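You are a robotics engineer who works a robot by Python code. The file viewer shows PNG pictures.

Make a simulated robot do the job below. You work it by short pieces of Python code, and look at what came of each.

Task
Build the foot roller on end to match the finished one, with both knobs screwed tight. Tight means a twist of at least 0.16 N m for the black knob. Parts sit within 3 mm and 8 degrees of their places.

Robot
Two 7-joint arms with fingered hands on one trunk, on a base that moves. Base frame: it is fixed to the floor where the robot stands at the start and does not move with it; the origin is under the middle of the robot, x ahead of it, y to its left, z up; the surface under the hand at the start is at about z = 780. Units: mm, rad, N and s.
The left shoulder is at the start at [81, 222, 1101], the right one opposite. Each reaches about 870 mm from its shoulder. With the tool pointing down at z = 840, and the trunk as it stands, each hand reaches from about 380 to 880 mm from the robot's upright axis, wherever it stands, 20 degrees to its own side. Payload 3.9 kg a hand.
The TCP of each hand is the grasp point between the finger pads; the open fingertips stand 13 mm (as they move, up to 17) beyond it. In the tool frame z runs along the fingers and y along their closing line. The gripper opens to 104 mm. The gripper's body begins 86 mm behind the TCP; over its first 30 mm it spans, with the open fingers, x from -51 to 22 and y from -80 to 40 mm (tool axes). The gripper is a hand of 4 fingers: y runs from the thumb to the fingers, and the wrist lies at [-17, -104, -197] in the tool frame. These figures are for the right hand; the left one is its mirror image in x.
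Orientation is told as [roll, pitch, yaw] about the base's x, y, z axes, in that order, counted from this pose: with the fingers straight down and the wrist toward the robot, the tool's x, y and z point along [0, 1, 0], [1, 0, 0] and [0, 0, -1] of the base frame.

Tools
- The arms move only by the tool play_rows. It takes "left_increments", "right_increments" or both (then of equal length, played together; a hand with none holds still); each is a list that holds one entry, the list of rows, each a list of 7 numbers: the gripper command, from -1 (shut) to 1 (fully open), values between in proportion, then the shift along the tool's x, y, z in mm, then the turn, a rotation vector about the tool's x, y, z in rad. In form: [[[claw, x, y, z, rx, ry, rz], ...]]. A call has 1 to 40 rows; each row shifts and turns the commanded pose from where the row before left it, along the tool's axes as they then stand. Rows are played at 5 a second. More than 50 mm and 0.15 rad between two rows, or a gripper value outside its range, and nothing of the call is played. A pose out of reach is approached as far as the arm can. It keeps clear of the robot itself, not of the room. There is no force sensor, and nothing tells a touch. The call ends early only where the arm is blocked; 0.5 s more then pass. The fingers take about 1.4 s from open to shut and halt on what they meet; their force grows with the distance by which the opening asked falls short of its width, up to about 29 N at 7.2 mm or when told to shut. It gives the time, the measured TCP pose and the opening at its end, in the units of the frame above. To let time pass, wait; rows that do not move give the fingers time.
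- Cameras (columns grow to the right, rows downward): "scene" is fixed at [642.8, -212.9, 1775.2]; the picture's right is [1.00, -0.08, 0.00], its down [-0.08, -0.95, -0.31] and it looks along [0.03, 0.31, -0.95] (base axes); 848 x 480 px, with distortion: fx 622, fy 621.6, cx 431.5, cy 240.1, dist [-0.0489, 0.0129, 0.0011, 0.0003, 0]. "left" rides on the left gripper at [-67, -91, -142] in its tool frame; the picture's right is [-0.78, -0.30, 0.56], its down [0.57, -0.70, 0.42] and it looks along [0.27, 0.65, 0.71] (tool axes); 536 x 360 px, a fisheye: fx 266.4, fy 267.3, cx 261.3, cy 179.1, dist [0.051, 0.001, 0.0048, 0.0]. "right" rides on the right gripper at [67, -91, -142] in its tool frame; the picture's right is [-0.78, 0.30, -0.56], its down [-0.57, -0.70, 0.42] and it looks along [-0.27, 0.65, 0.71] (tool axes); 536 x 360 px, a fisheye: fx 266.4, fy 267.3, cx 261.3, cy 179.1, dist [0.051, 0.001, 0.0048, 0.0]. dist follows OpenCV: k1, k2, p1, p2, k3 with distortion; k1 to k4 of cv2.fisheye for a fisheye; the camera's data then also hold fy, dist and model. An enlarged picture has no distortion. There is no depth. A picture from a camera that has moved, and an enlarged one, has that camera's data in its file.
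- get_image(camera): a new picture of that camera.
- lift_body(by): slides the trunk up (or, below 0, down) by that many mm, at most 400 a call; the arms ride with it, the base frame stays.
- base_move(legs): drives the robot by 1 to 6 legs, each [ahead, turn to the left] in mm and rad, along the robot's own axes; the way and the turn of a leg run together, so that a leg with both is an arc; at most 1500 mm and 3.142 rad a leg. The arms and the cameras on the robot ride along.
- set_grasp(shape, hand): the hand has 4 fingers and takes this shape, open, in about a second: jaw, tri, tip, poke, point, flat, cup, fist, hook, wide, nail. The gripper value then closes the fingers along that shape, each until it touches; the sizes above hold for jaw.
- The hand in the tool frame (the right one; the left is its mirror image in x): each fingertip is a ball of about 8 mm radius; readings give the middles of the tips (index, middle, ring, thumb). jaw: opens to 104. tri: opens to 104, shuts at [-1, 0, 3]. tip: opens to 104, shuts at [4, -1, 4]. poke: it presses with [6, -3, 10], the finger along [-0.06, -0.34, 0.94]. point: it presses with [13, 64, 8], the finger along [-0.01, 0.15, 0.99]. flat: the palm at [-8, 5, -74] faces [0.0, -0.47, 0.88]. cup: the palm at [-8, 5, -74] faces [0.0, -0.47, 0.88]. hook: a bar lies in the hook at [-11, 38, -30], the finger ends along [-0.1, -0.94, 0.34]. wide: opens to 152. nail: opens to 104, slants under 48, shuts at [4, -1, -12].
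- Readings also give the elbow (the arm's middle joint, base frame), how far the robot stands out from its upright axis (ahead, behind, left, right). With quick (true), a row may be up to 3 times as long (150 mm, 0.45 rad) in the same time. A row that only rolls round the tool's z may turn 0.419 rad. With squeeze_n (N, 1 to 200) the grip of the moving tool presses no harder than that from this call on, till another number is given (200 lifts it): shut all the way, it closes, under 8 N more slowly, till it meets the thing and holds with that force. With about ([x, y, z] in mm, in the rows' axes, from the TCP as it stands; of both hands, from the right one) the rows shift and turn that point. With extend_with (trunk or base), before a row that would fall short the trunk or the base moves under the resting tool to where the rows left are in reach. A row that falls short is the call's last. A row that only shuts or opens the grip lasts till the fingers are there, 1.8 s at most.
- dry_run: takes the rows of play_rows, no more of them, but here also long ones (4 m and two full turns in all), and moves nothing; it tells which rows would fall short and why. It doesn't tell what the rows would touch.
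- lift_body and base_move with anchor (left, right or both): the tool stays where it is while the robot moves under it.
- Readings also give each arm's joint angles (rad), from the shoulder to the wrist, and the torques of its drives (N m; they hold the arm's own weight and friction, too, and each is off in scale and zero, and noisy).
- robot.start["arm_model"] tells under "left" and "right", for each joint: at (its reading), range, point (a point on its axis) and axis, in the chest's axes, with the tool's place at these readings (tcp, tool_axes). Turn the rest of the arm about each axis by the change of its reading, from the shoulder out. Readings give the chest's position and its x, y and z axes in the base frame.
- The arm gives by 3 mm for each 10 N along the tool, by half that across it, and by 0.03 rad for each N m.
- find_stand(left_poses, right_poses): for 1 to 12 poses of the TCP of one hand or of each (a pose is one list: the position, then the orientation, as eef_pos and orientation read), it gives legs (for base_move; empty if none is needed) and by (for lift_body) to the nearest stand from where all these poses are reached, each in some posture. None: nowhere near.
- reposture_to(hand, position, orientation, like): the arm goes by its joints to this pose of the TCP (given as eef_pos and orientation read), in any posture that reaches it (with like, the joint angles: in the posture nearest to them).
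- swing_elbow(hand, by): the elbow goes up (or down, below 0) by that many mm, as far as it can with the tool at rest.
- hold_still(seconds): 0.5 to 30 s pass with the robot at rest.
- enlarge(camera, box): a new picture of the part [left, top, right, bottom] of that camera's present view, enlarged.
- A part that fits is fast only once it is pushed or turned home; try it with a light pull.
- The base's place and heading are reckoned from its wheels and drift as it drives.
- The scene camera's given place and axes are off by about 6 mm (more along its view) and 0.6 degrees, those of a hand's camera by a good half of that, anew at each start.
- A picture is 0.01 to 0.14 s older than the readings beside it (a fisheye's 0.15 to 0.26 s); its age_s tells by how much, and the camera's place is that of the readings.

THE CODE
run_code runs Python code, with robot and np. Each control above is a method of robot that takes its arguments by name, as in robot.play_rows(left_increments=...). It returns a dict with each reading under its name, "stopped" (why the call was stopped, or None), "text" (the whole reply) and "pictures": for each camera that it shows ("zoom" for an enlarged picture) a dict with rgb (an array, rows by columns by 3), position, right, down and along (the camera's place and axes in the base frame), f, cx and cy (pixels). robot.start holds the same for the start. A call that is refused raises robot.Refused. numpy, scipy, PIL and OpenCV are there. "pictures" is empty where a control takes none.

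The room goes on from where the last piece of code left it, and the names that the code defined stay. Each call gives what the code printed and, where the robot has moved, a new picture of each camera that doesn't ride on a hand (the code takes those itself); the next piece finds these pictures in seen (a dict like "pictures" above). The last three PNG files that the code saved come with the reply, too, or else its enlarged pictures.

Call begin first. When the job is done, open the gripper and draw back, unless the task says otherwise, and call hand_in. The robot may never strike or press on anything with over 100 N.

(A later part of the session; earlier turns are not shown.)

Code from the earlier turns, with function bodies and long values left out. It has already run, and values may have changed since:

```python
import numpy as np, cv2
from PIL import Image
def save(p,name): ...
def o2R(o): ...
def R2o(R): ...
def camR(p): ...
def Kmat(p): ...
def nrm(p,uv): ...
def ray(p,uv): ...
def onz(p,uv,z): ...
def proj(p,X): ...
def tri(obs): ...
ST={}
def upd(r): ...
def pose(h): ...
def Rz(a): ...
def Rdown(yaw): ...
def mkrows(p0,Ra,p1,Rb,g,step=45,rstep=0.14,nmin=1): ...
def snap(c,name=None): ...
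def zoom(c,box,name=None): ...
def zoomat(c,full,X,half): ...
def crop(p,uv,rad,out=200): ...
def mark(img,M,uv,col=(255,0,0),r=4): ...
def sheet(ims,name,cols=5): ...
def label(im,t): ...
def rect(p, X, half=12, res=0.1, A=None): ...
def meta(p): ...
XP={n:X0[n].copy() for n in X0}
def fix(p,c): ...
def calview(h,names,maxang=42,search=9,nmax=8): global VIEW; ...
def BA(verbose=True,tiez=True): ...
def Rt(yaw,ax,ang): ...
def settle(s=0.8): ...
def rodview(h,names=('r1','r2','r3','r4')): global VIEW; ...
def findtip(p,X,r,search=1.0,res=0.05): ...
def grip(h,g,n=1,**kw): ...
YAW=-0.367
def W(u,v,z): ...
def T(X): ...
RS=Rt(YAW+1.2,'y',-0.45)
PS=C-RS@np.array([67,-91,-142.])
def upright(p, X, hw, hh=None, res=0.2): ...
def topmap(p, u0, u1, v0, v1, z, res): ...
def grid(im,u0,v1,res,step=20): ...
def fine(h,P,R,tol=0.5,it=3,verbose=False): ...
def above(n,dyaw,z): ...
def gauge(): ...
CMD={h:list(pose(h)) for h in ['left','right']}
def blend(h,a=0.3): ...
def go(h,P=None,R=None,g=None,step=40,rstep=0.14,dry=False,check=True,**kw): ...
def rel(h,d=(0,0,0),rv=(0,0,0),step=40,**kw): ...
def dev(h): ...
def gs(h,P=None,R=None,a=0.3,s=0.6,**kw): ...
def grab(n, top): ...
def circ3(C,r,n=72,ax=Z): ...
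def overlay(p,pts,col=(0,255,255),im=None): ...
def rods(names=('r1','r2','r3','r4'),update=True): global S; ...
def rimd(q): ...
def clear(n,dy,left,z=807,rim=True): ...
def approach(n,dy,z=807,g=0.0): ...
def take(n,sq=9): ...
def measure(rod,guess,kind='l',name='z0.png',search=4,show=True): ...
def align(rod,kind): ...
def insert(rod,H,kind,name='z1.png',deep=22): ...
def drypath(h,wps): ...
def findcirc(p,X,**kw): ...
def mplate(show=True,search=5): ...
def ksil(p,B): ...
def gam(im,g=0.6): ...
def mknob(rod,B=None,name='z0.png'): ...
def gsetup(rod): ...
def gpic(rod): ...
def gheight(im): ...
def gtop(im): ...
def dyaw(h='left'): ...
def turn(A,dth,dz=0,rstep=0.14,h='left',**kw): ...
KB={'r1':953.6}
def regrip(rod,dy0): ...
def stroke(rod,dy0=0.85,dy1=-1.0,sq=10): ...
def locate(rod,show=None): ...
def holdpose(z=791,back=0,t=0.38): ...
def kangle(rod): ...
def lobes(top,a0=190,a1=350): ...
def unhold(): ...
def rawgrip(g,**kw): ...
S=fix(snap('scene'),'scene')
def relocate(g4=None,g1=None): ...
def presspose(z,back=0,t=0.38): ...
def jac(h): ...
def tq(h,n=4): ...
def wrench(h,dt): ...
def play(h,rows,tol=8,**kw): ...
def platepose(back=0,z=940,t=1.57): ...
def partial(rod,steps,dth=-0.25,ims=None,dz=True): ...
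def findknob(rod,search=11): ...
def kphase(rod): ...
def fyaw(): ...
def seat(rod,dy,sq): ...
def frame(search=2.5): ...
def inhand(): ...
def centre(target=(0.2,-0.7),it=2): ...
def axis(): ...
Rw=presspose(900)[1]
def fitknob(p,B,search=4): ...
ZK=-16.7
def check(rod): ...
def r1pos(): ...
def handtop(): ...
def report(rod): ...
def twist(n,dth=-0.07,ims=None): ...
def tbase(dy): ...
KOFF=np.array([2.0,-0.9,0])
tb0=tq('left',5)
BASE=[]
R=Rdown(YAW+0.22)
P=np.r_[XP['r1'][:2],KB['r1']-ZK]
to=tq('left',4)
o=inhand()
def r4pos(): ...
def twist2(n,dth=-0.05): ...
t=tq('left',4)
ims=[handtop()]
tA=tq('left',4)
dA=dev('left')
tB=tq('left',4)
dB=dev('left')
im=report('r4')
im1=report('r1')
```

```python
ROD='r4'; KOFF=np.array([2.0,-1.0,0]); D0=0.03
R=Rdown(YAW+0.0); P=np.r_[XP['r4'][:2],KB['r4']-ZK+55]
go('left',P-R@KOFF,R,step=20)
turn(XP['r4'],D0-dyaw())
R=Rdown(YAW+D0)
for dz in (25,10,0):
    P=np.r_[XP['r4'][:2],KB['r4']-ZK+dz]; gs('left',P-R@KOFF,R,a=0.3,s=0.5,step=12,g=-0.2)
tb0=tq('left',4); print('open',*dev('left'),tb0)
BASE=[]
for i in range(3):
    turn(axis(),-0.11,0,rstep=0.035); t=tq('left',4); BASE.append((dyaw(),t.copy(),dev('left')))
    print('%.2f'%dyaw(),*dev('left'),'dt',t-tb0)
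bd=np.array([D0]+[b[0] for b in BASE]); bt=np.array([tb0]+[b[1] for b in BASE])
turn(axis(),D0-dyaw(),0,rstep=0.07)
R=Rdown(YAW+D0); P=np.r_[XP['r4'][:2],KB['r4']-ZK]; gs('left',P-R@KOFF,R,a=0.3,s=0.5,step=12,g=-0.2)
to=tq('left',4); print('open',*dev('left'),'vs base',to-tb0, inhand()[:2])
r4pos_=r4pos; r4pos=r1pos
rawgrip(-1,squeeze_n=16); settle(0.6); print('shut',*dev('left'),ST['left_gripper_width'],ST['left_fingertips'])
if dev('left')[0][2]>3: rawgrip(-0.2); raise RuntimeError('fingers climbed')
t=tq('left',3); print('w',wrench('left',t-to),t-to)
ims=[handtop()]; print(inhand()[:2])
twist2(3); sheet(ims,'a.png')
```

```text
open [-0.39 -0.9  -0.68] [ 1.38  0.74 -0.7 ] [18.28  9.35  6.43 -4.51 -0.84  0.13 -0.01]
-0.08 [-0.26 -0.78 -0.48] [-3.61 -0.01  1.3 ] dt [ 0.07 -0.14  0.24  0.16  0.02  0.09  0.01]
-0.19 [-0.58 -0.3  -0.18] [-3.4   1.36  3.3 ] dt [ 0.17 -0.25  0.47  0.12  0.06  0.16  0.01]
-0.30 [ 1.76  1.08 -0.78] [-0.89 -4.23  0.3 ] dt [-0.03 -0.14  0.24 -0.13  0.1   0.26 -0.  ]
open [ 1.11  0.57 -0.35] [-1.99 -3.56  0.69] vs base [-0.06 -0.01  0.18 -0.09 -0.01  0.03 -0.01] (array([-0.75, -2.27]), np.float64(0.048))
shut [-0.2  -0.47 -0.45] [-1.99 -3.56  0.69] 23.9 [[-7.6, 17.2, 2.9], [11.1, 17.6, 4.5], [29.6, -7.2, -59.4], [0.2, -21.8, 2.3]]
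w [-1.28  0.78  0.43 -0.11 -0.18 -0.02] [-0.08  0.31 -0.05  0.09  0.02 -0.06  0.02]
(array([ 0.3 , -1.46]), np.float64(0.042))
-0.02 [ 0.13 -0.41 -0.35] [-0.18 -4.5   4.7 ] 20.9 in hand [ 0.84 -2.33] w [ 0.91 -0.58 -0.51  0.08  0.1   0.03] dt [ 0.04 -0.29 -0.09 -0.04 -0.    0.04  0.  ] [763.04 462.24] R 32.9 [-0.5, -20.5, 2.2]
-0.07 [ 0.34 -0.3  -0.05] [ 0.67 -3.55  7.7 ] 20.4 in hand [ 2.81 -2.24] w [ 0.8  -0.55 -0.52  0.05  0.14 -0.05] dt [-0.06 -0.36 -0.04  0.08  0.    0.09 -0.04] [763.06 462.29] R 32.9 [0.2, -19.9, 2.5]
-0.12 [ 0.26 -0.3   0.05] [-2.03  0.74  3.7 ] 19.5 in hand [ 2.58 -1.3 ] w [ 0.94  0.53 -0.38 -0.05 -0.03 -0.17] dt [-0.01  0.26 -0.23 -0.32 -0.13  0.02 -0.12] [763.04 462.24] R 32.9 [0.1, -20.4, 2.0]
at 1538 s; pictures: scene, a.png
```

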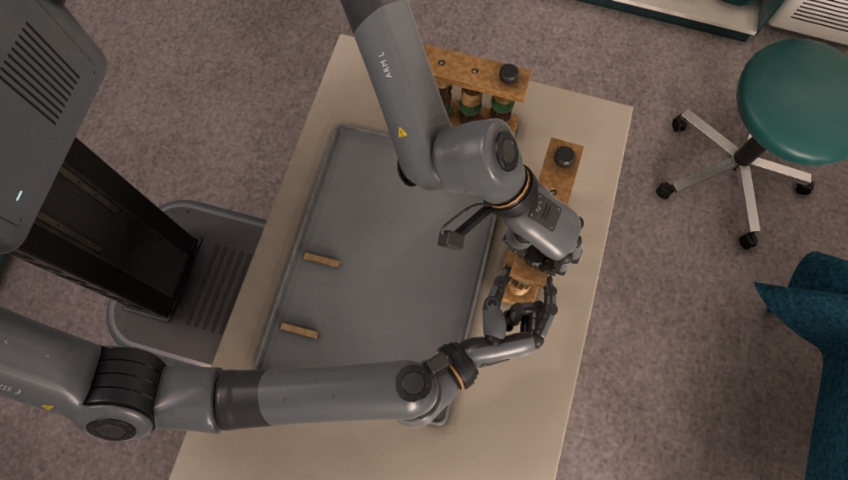

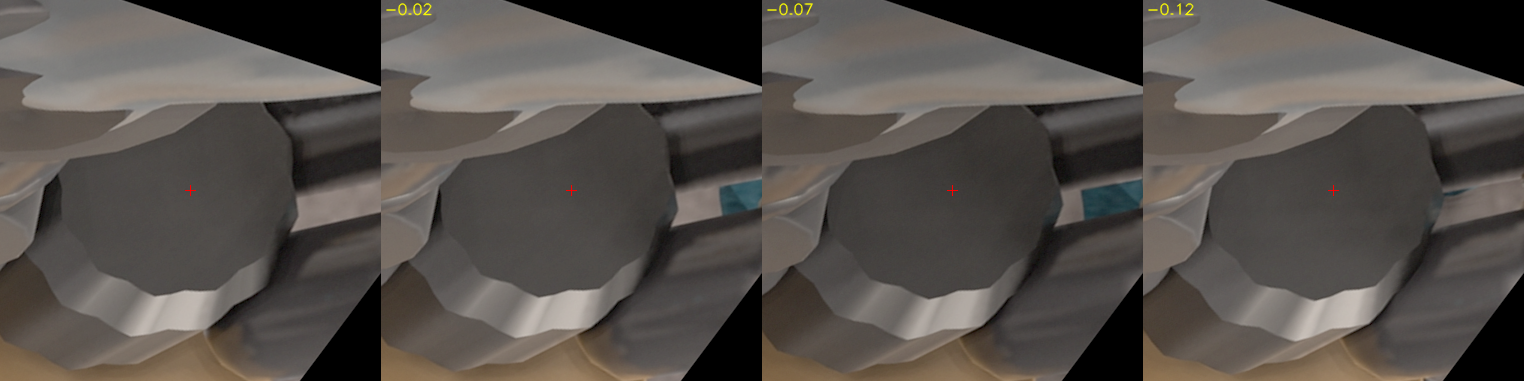

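```python
twist2(3); sheet(ims[3:],'a.png')
```

```text
-0.17 [ 0.22 -0.39  0.05] [ 0.48 -2.61  9.7 ] 19.4 in hand [ 1.21 -3.21] w [ 1.74  0.69 -0.2  -0.02  0.06 -0.28] dt [ 0.33  0.39 -0.31 -0.6  -0.24  0.03 -0.22] [763.22 462.34] R 32.9 [0.0, -19.9, 1.7]
-0.22 [-0.02  0.62  1.15] [ 3.03 -4.27 -4.29] 13.9 in hand [-1.03 -2.09] w [ 0.65 -0.61  0.3  -0.08  0.19 -0.07] dt [ 0.37 -0.27  0.35  0.03  0.05  0.22  0.05] [763.44 462.27] R 32.4 [4.7, -18.4, 1.9]
halt
at 1545 s; pictures: scene, a.png
```

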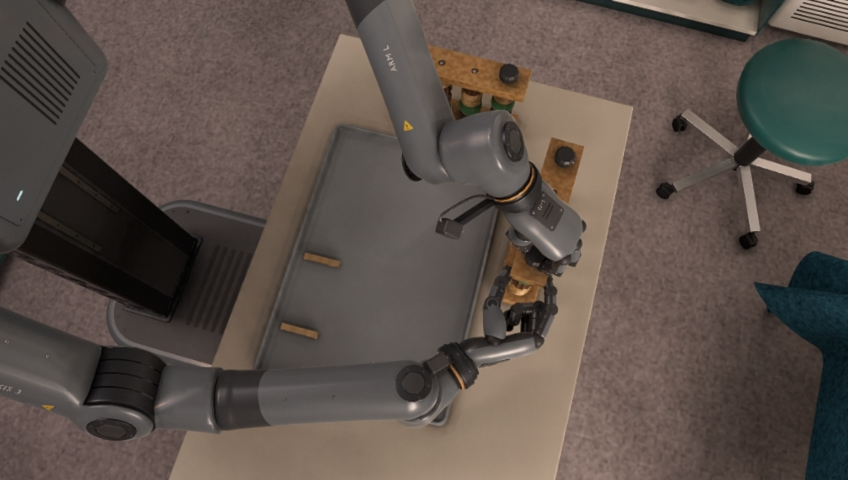

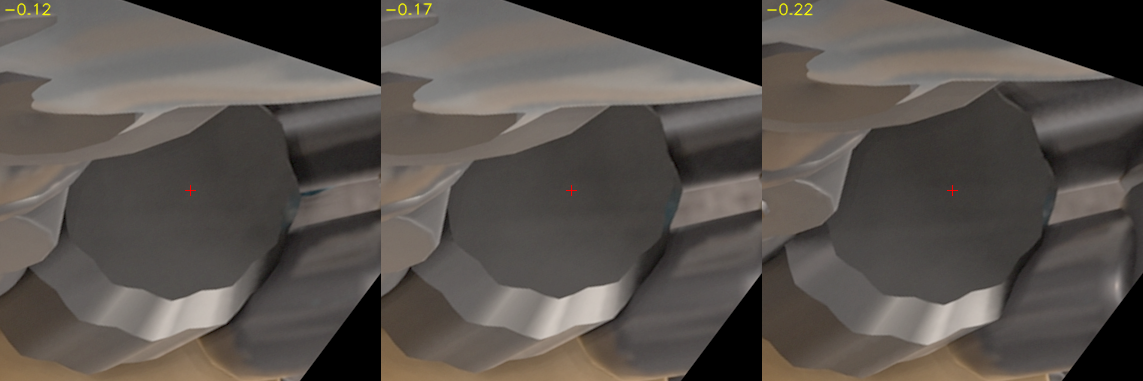

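```python
grip('left',-0.2); settle(0.5)
rel('left',[0,0,55],step=12)
turn(XP['r4'],-dyaw())
rel('left',W(-110,70,30),step=25)
settle(); blend('left',0.4)
im1=report('r1'); im=report('r4'); im1=report('r1'); sheet([im,im1],'b.png')
```

```text
r1 at [763.42 462.35] phase 12.7 amp 0.37 res 0.09 fit 0.95 frame yaw -2.50  rel 15.2
r4 at [757.38 306.64] phase 2.6 amp 0.32 res 0.11 fit 0.92 frame yaw -2.21  rel 4.8
r1 at [763.37 462.39] phase 12.5 amp 0.37 res 0.10 fit 0.94 frame yaw -2.20  rel 14.7
at 1551 s; pictures: scene, b.png
```

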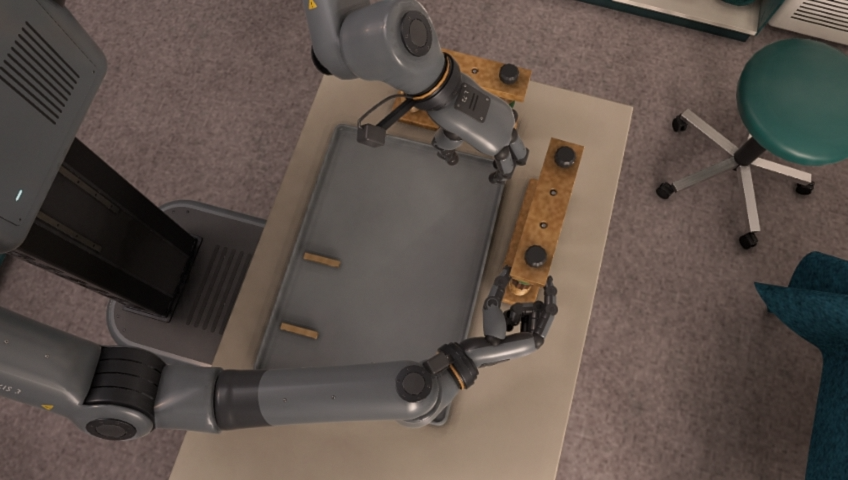

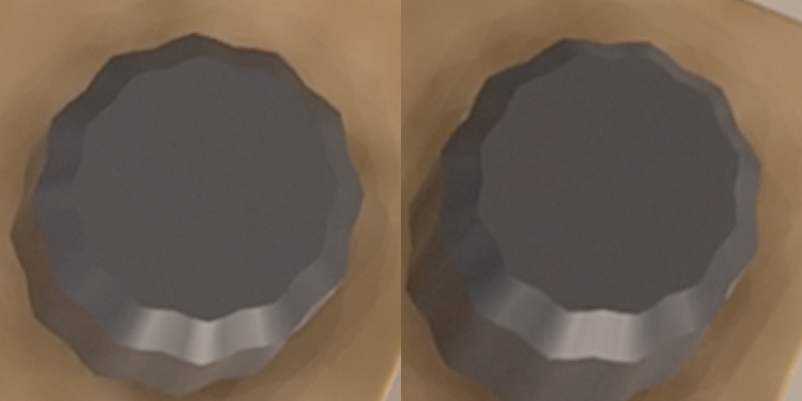

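```python
grip('right',0.45); settle(0.5)
print(ST['right_gripper_width'],dev('right'))
go('right',*platepose(90,939),step=15)
go('right',W(720,130,930),Rw,step=25)
settle()
print(T(PS), T(CMD['left'][0]))
print(go('right',PS,RS,dry=True))
```

```text
78.8 (array([0.94, 0.01, 0.05]), array([-1.17,  0.81, -0.76]))
[754.52  59.66 911.72] [ 648.32  374.71 1049.51]
every row is in reach
at 1558 s; pictures: scene
```

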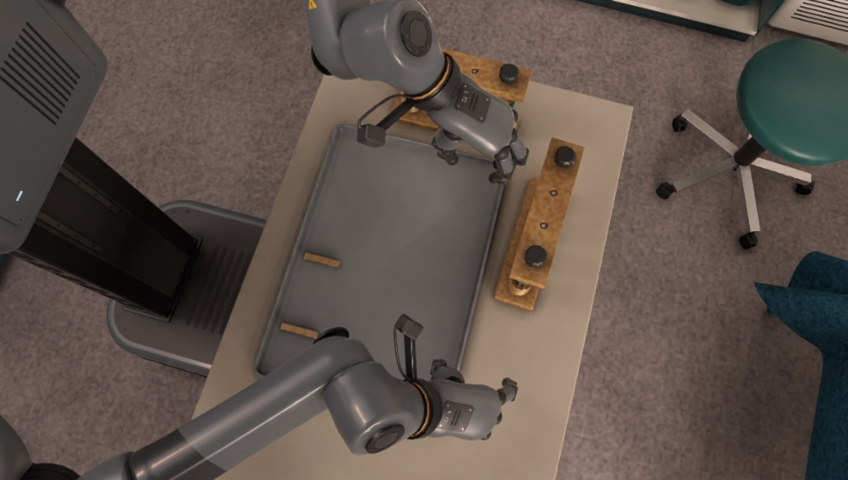

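```python
gs('right',PS,RS); settle()
pr=snap('right'); pl=snap('left')
Image.fromarray(pr['rgb']).save('a.png'); Image.fromarray(pl['rgb']).save('b.png')
```

```text
at 1562 s; pictures: scene, a.png, b.png
```

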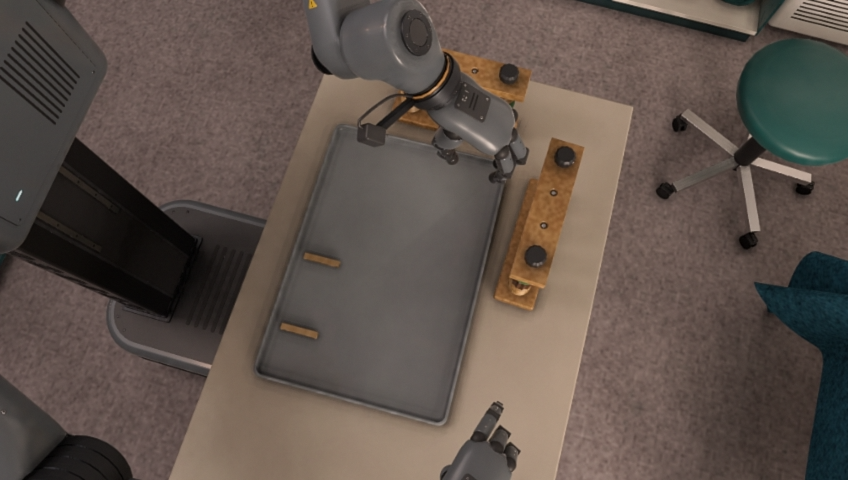

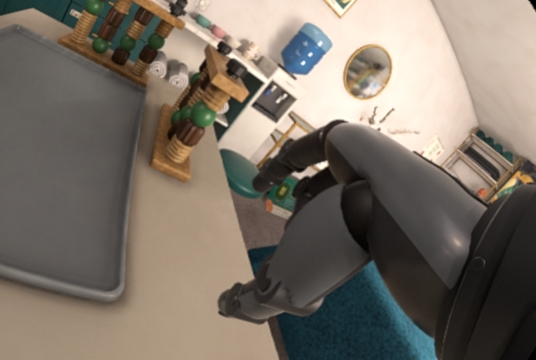

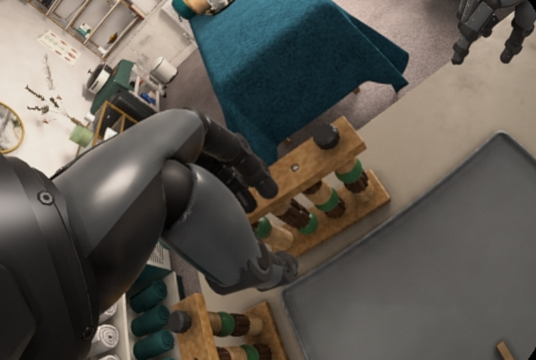

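```python
imk=[gam(gpic('r4')),gam(gpic('r1'))]
print(go('left',W(560,400,1040),CMD['left'][1],dry=True))
go('left',W(560,400,1040),CMD['left'][1],step=25); settle()
pl=snap('left')
Cb=W(760,384,880); Cm=W(577,567,880)
def view(c,p,X,half,hw,hh):
    z=fix(zoomat(c,fix(p,c),X,half),c); return upright(z,X,hw,hh,0.35)[0]
a=view('left',pl,Cb,100,130,105); b=view('right',snap('right'),Cm,65,130,105)
sheet([gam(a,0.8),gam(b,0.8)],'a.png'); sheet(imk,'b.png'); Image.fromarray(pl['rgb']).save('c.png')
```

```text
every row is in reach
at 1564 s; pictures: scene, a.png, b.png, c.png
```

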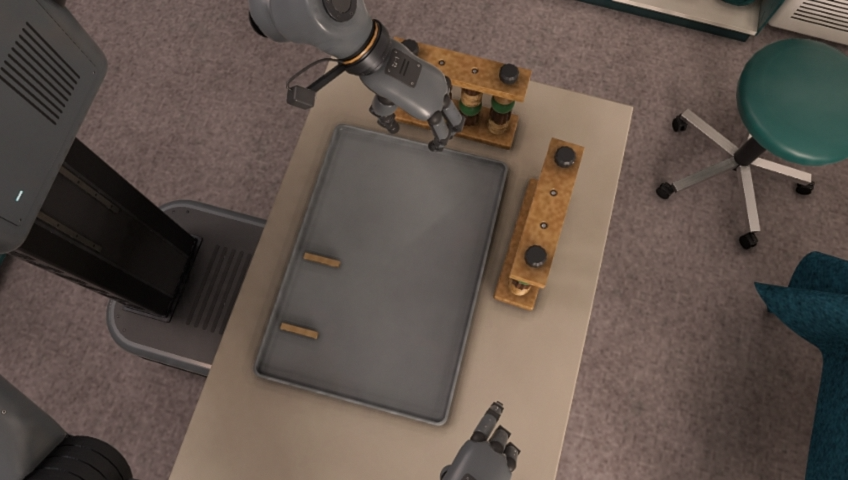

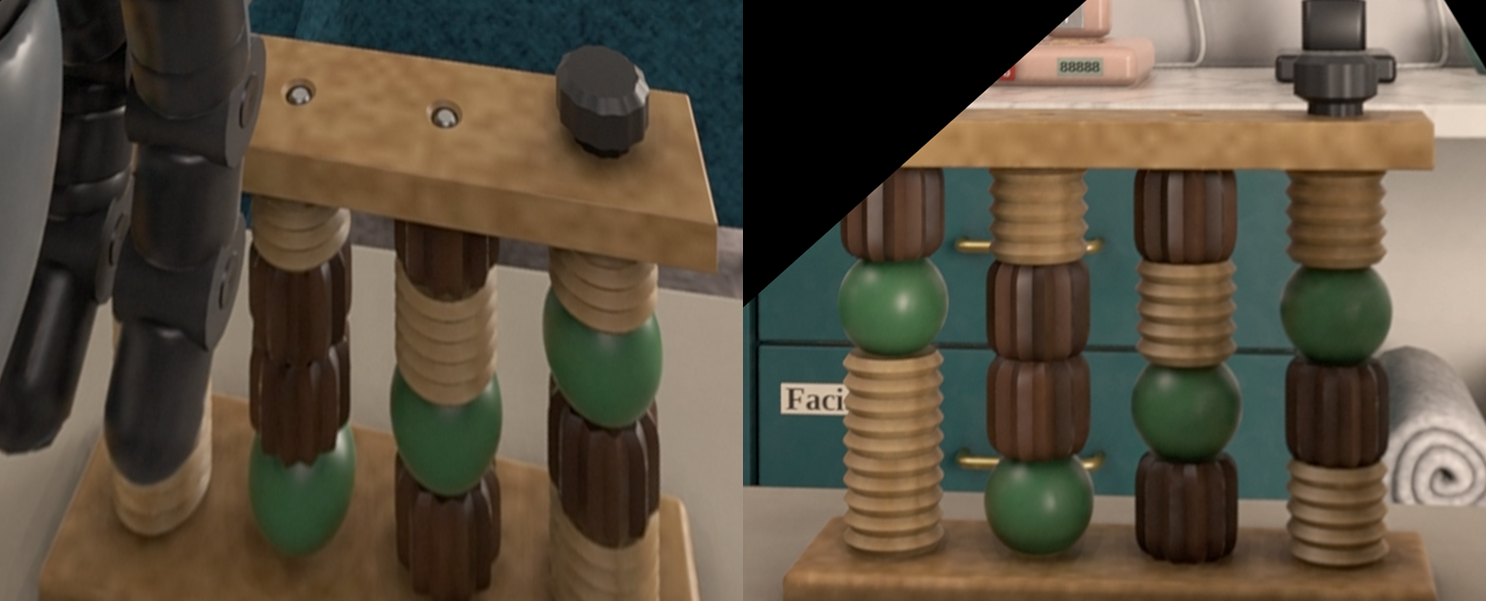

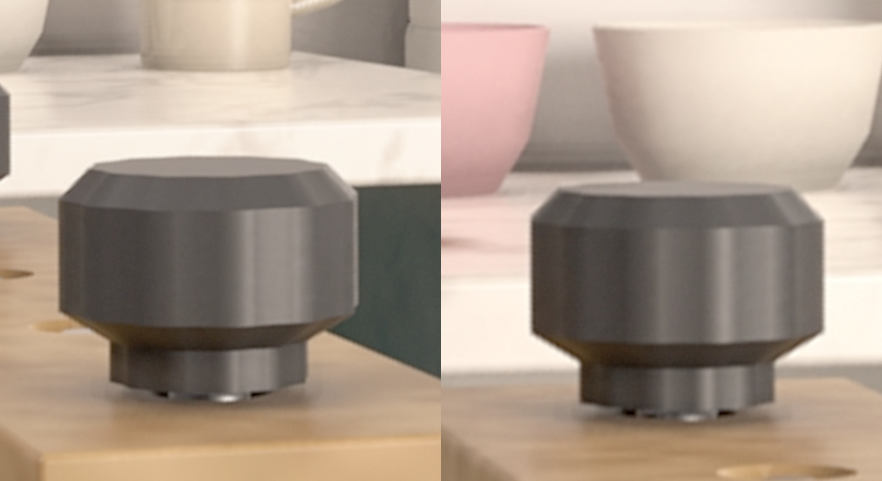

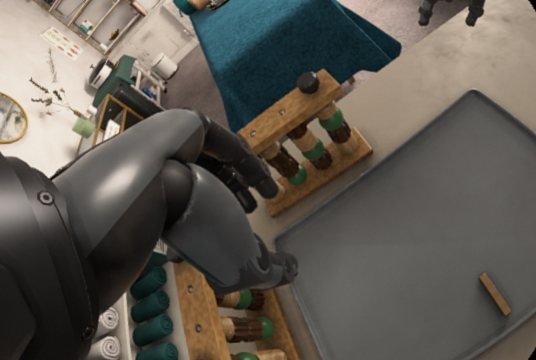

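```python
pr=fix(snap('right'),'right')
Bm=W(662,567,958)
z=fix(zoomat('right',pr,Bm,22),'right'); Image.fromarray(gam(upright(z,Bm,35,30,0.1)[0])).save('a.png')
# left hand: back over the tray, up and open; right hand: up and back
print(go('left',W(500,330,1080),CMD['left'][1],dry=True))
go('left',W(500,330,1080),CMD['left'][1],step=25); grip('left',1,squeeze_n=200)
go('right',W(720,130,930),Rw,step=25)
print(go('right',W(600,60,1040),Rw,dry=True))
go('right',W(600,60,1040),Rw,step=25); grip('right',1,squeeze_n=200); settle(1.0)
pl=snap('left'); a=view('left',pl,Cb,80,130,105); Image.fromarray(gam(a,0.8)).save('b.png')
print(ST['left_gripper_width'],ST['right_gripper_width'])
im1=report('r1'); im=report('r4')
```

```text
every row is in reach
every row is in reach
95.0 91.3
r1 at [763.37 462.39] phase 12.9 amp 0.36 res 0.04 fit 0.95 frame yaw -2.20  rel 15.1
r4 at [757.38 306.64] phase 2.2 amp 0.35 res 0.04 fit 0.94 frame yaw -2.19  rel 4.4
at 1587 s; pictures: scene, a.png, b.png
```

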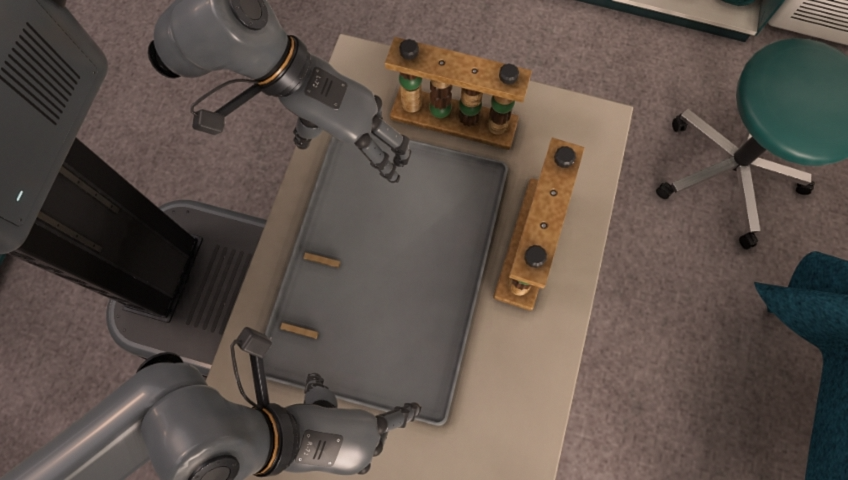

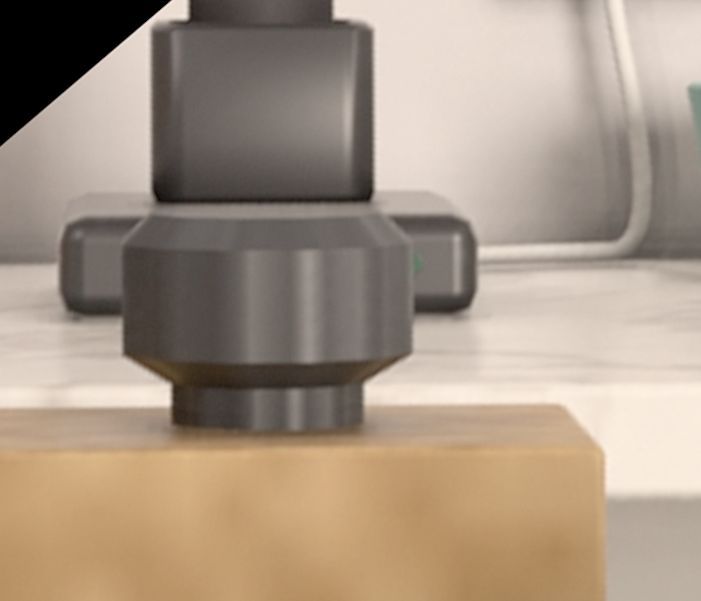

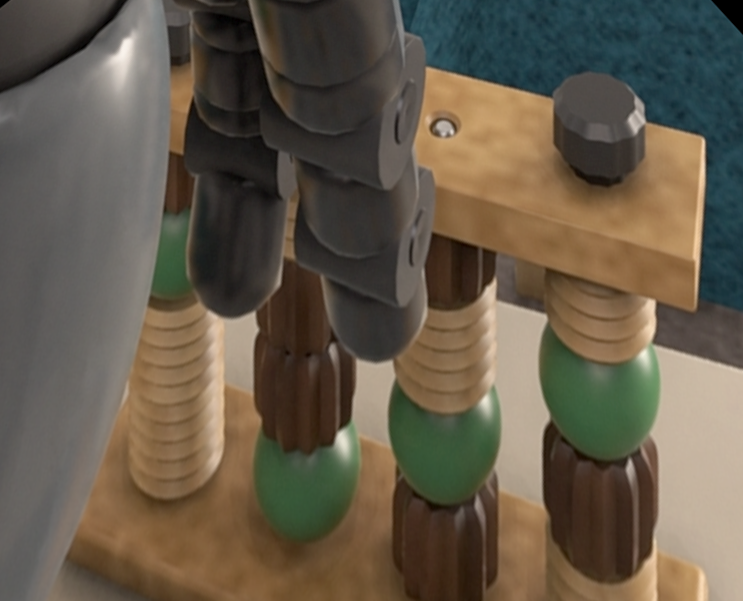

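```python
go('right',W(720,130,930),Rw,step=25); gs('right',PS,RS); settle(1.0)
S2=fix(snap('scene'),'scene')
KM={}
for nm,uv in (('mL',(408,47)),('mR',(509,73))):
    X=onz(S2,np.array(uv,float),965.); B=np.r_[X[:2],948.7]
    ps=fix(zoomat('scene',S,B+[0,0,10],40),'scene'); uv2,s,im=fitknob(ps,B,search=9); KM[nm]=onz(ps,uv2,948.7); print(nm,T(KM[nm]),s)
print('model knob spacing',np.linalg.norm(KM['mL']-KM['mR']),'mine',np.linalg.norm(XP['r1']-XP['r4']))
pr=fix(snap('right'),'right'); print('cam',T(pr['position']))
outs=[];bots=[]
for nm,X in (('r4',XP['r4']),('r1',XP['r1']),('mR',KM['mR'])):
    X=np.r_[X[:2],950]; d=np.linalg.norm(X-pr['position'])
    z=fix(zoomat('right',pr,X,266*42/d),'right'); im=gam(upright(z,X,30,30,0.1)[0]); 
    for k in range(0,601,50): cv2.line(im,(0,k),(14,k),(255,0,0),1); cv2.putText(im,'%d'%(980-k//10),(16,k+4),0,0.4,(255,0,0),1)
    label(im,nm); outs.append(im); print(nm,d)
sheet(outs,'a.png')
```

```text
mL [497.93 570.59 948.7 ] 0.8451369235723212
mR [653.67 571.69 948.7 ] 0.8249372168364024
model knob spacing 155.74605112675277 mine 155.80416859915618
cam [639.95 -51.93 999.9 ]
r4 380.6001742091518
r1 531.2097265003813
mR 625.7648063160867
at 1599 s; pictures: scene, a.png
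```

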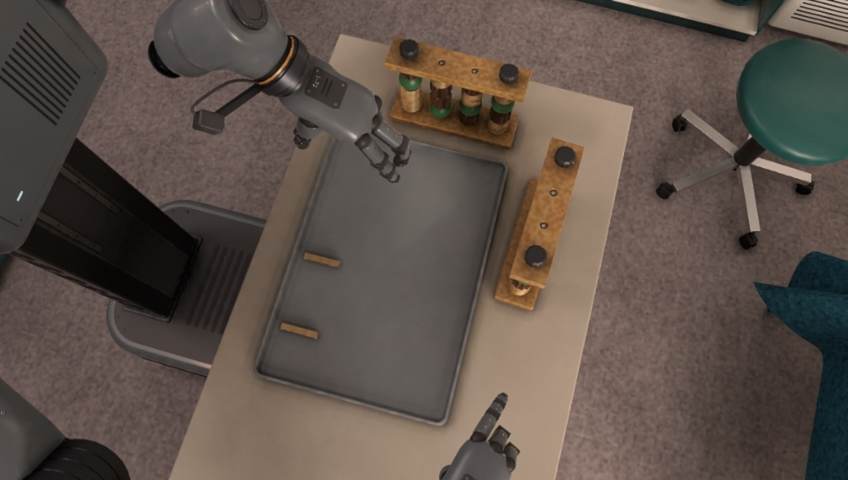

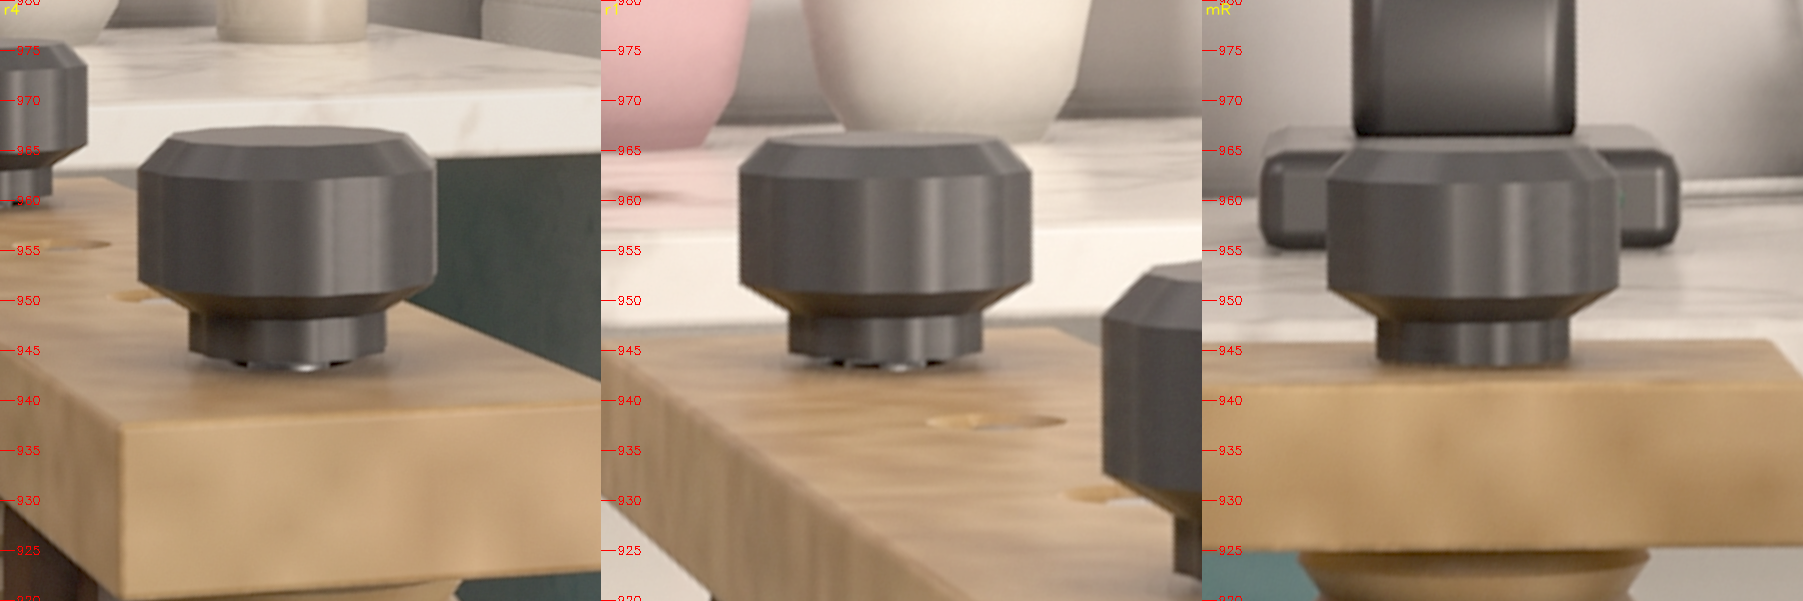

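```python
go('right',W(720,130,930),Rw,step=25)
go('right',W(600,60,1040),Rw,step=25); settle(2.0)
im1=report('r1'); im=report('r4'); print(ST['left_gripper_width'],ST['right_gripper_width'])
Image.fromarray(robot.start['pictures']['scene']['rgb']).save('a.png')
```

```text
r1 at [763.32 462.42] phase 12.7 amp 0.36 res 0.04 fit 0.96 frame yaw -2.18  rel 14.9
r4 at [757.38 306.64] phase 2.2 amp 0.35 res 0.04 fit 0.94 frame yaw -2.17  rel 4.4
95.0 91.3
at 1611 s; pictures: scene, a.png
```

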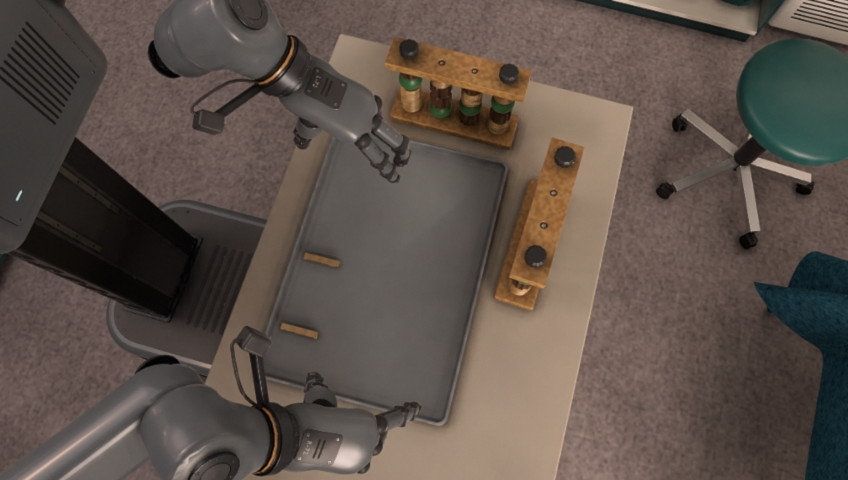

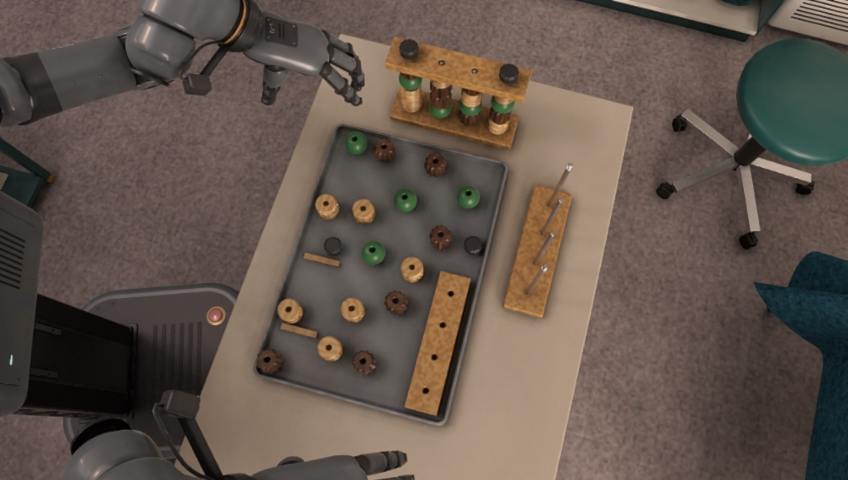

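Request:
hand_in()

```text
Handed in.
```

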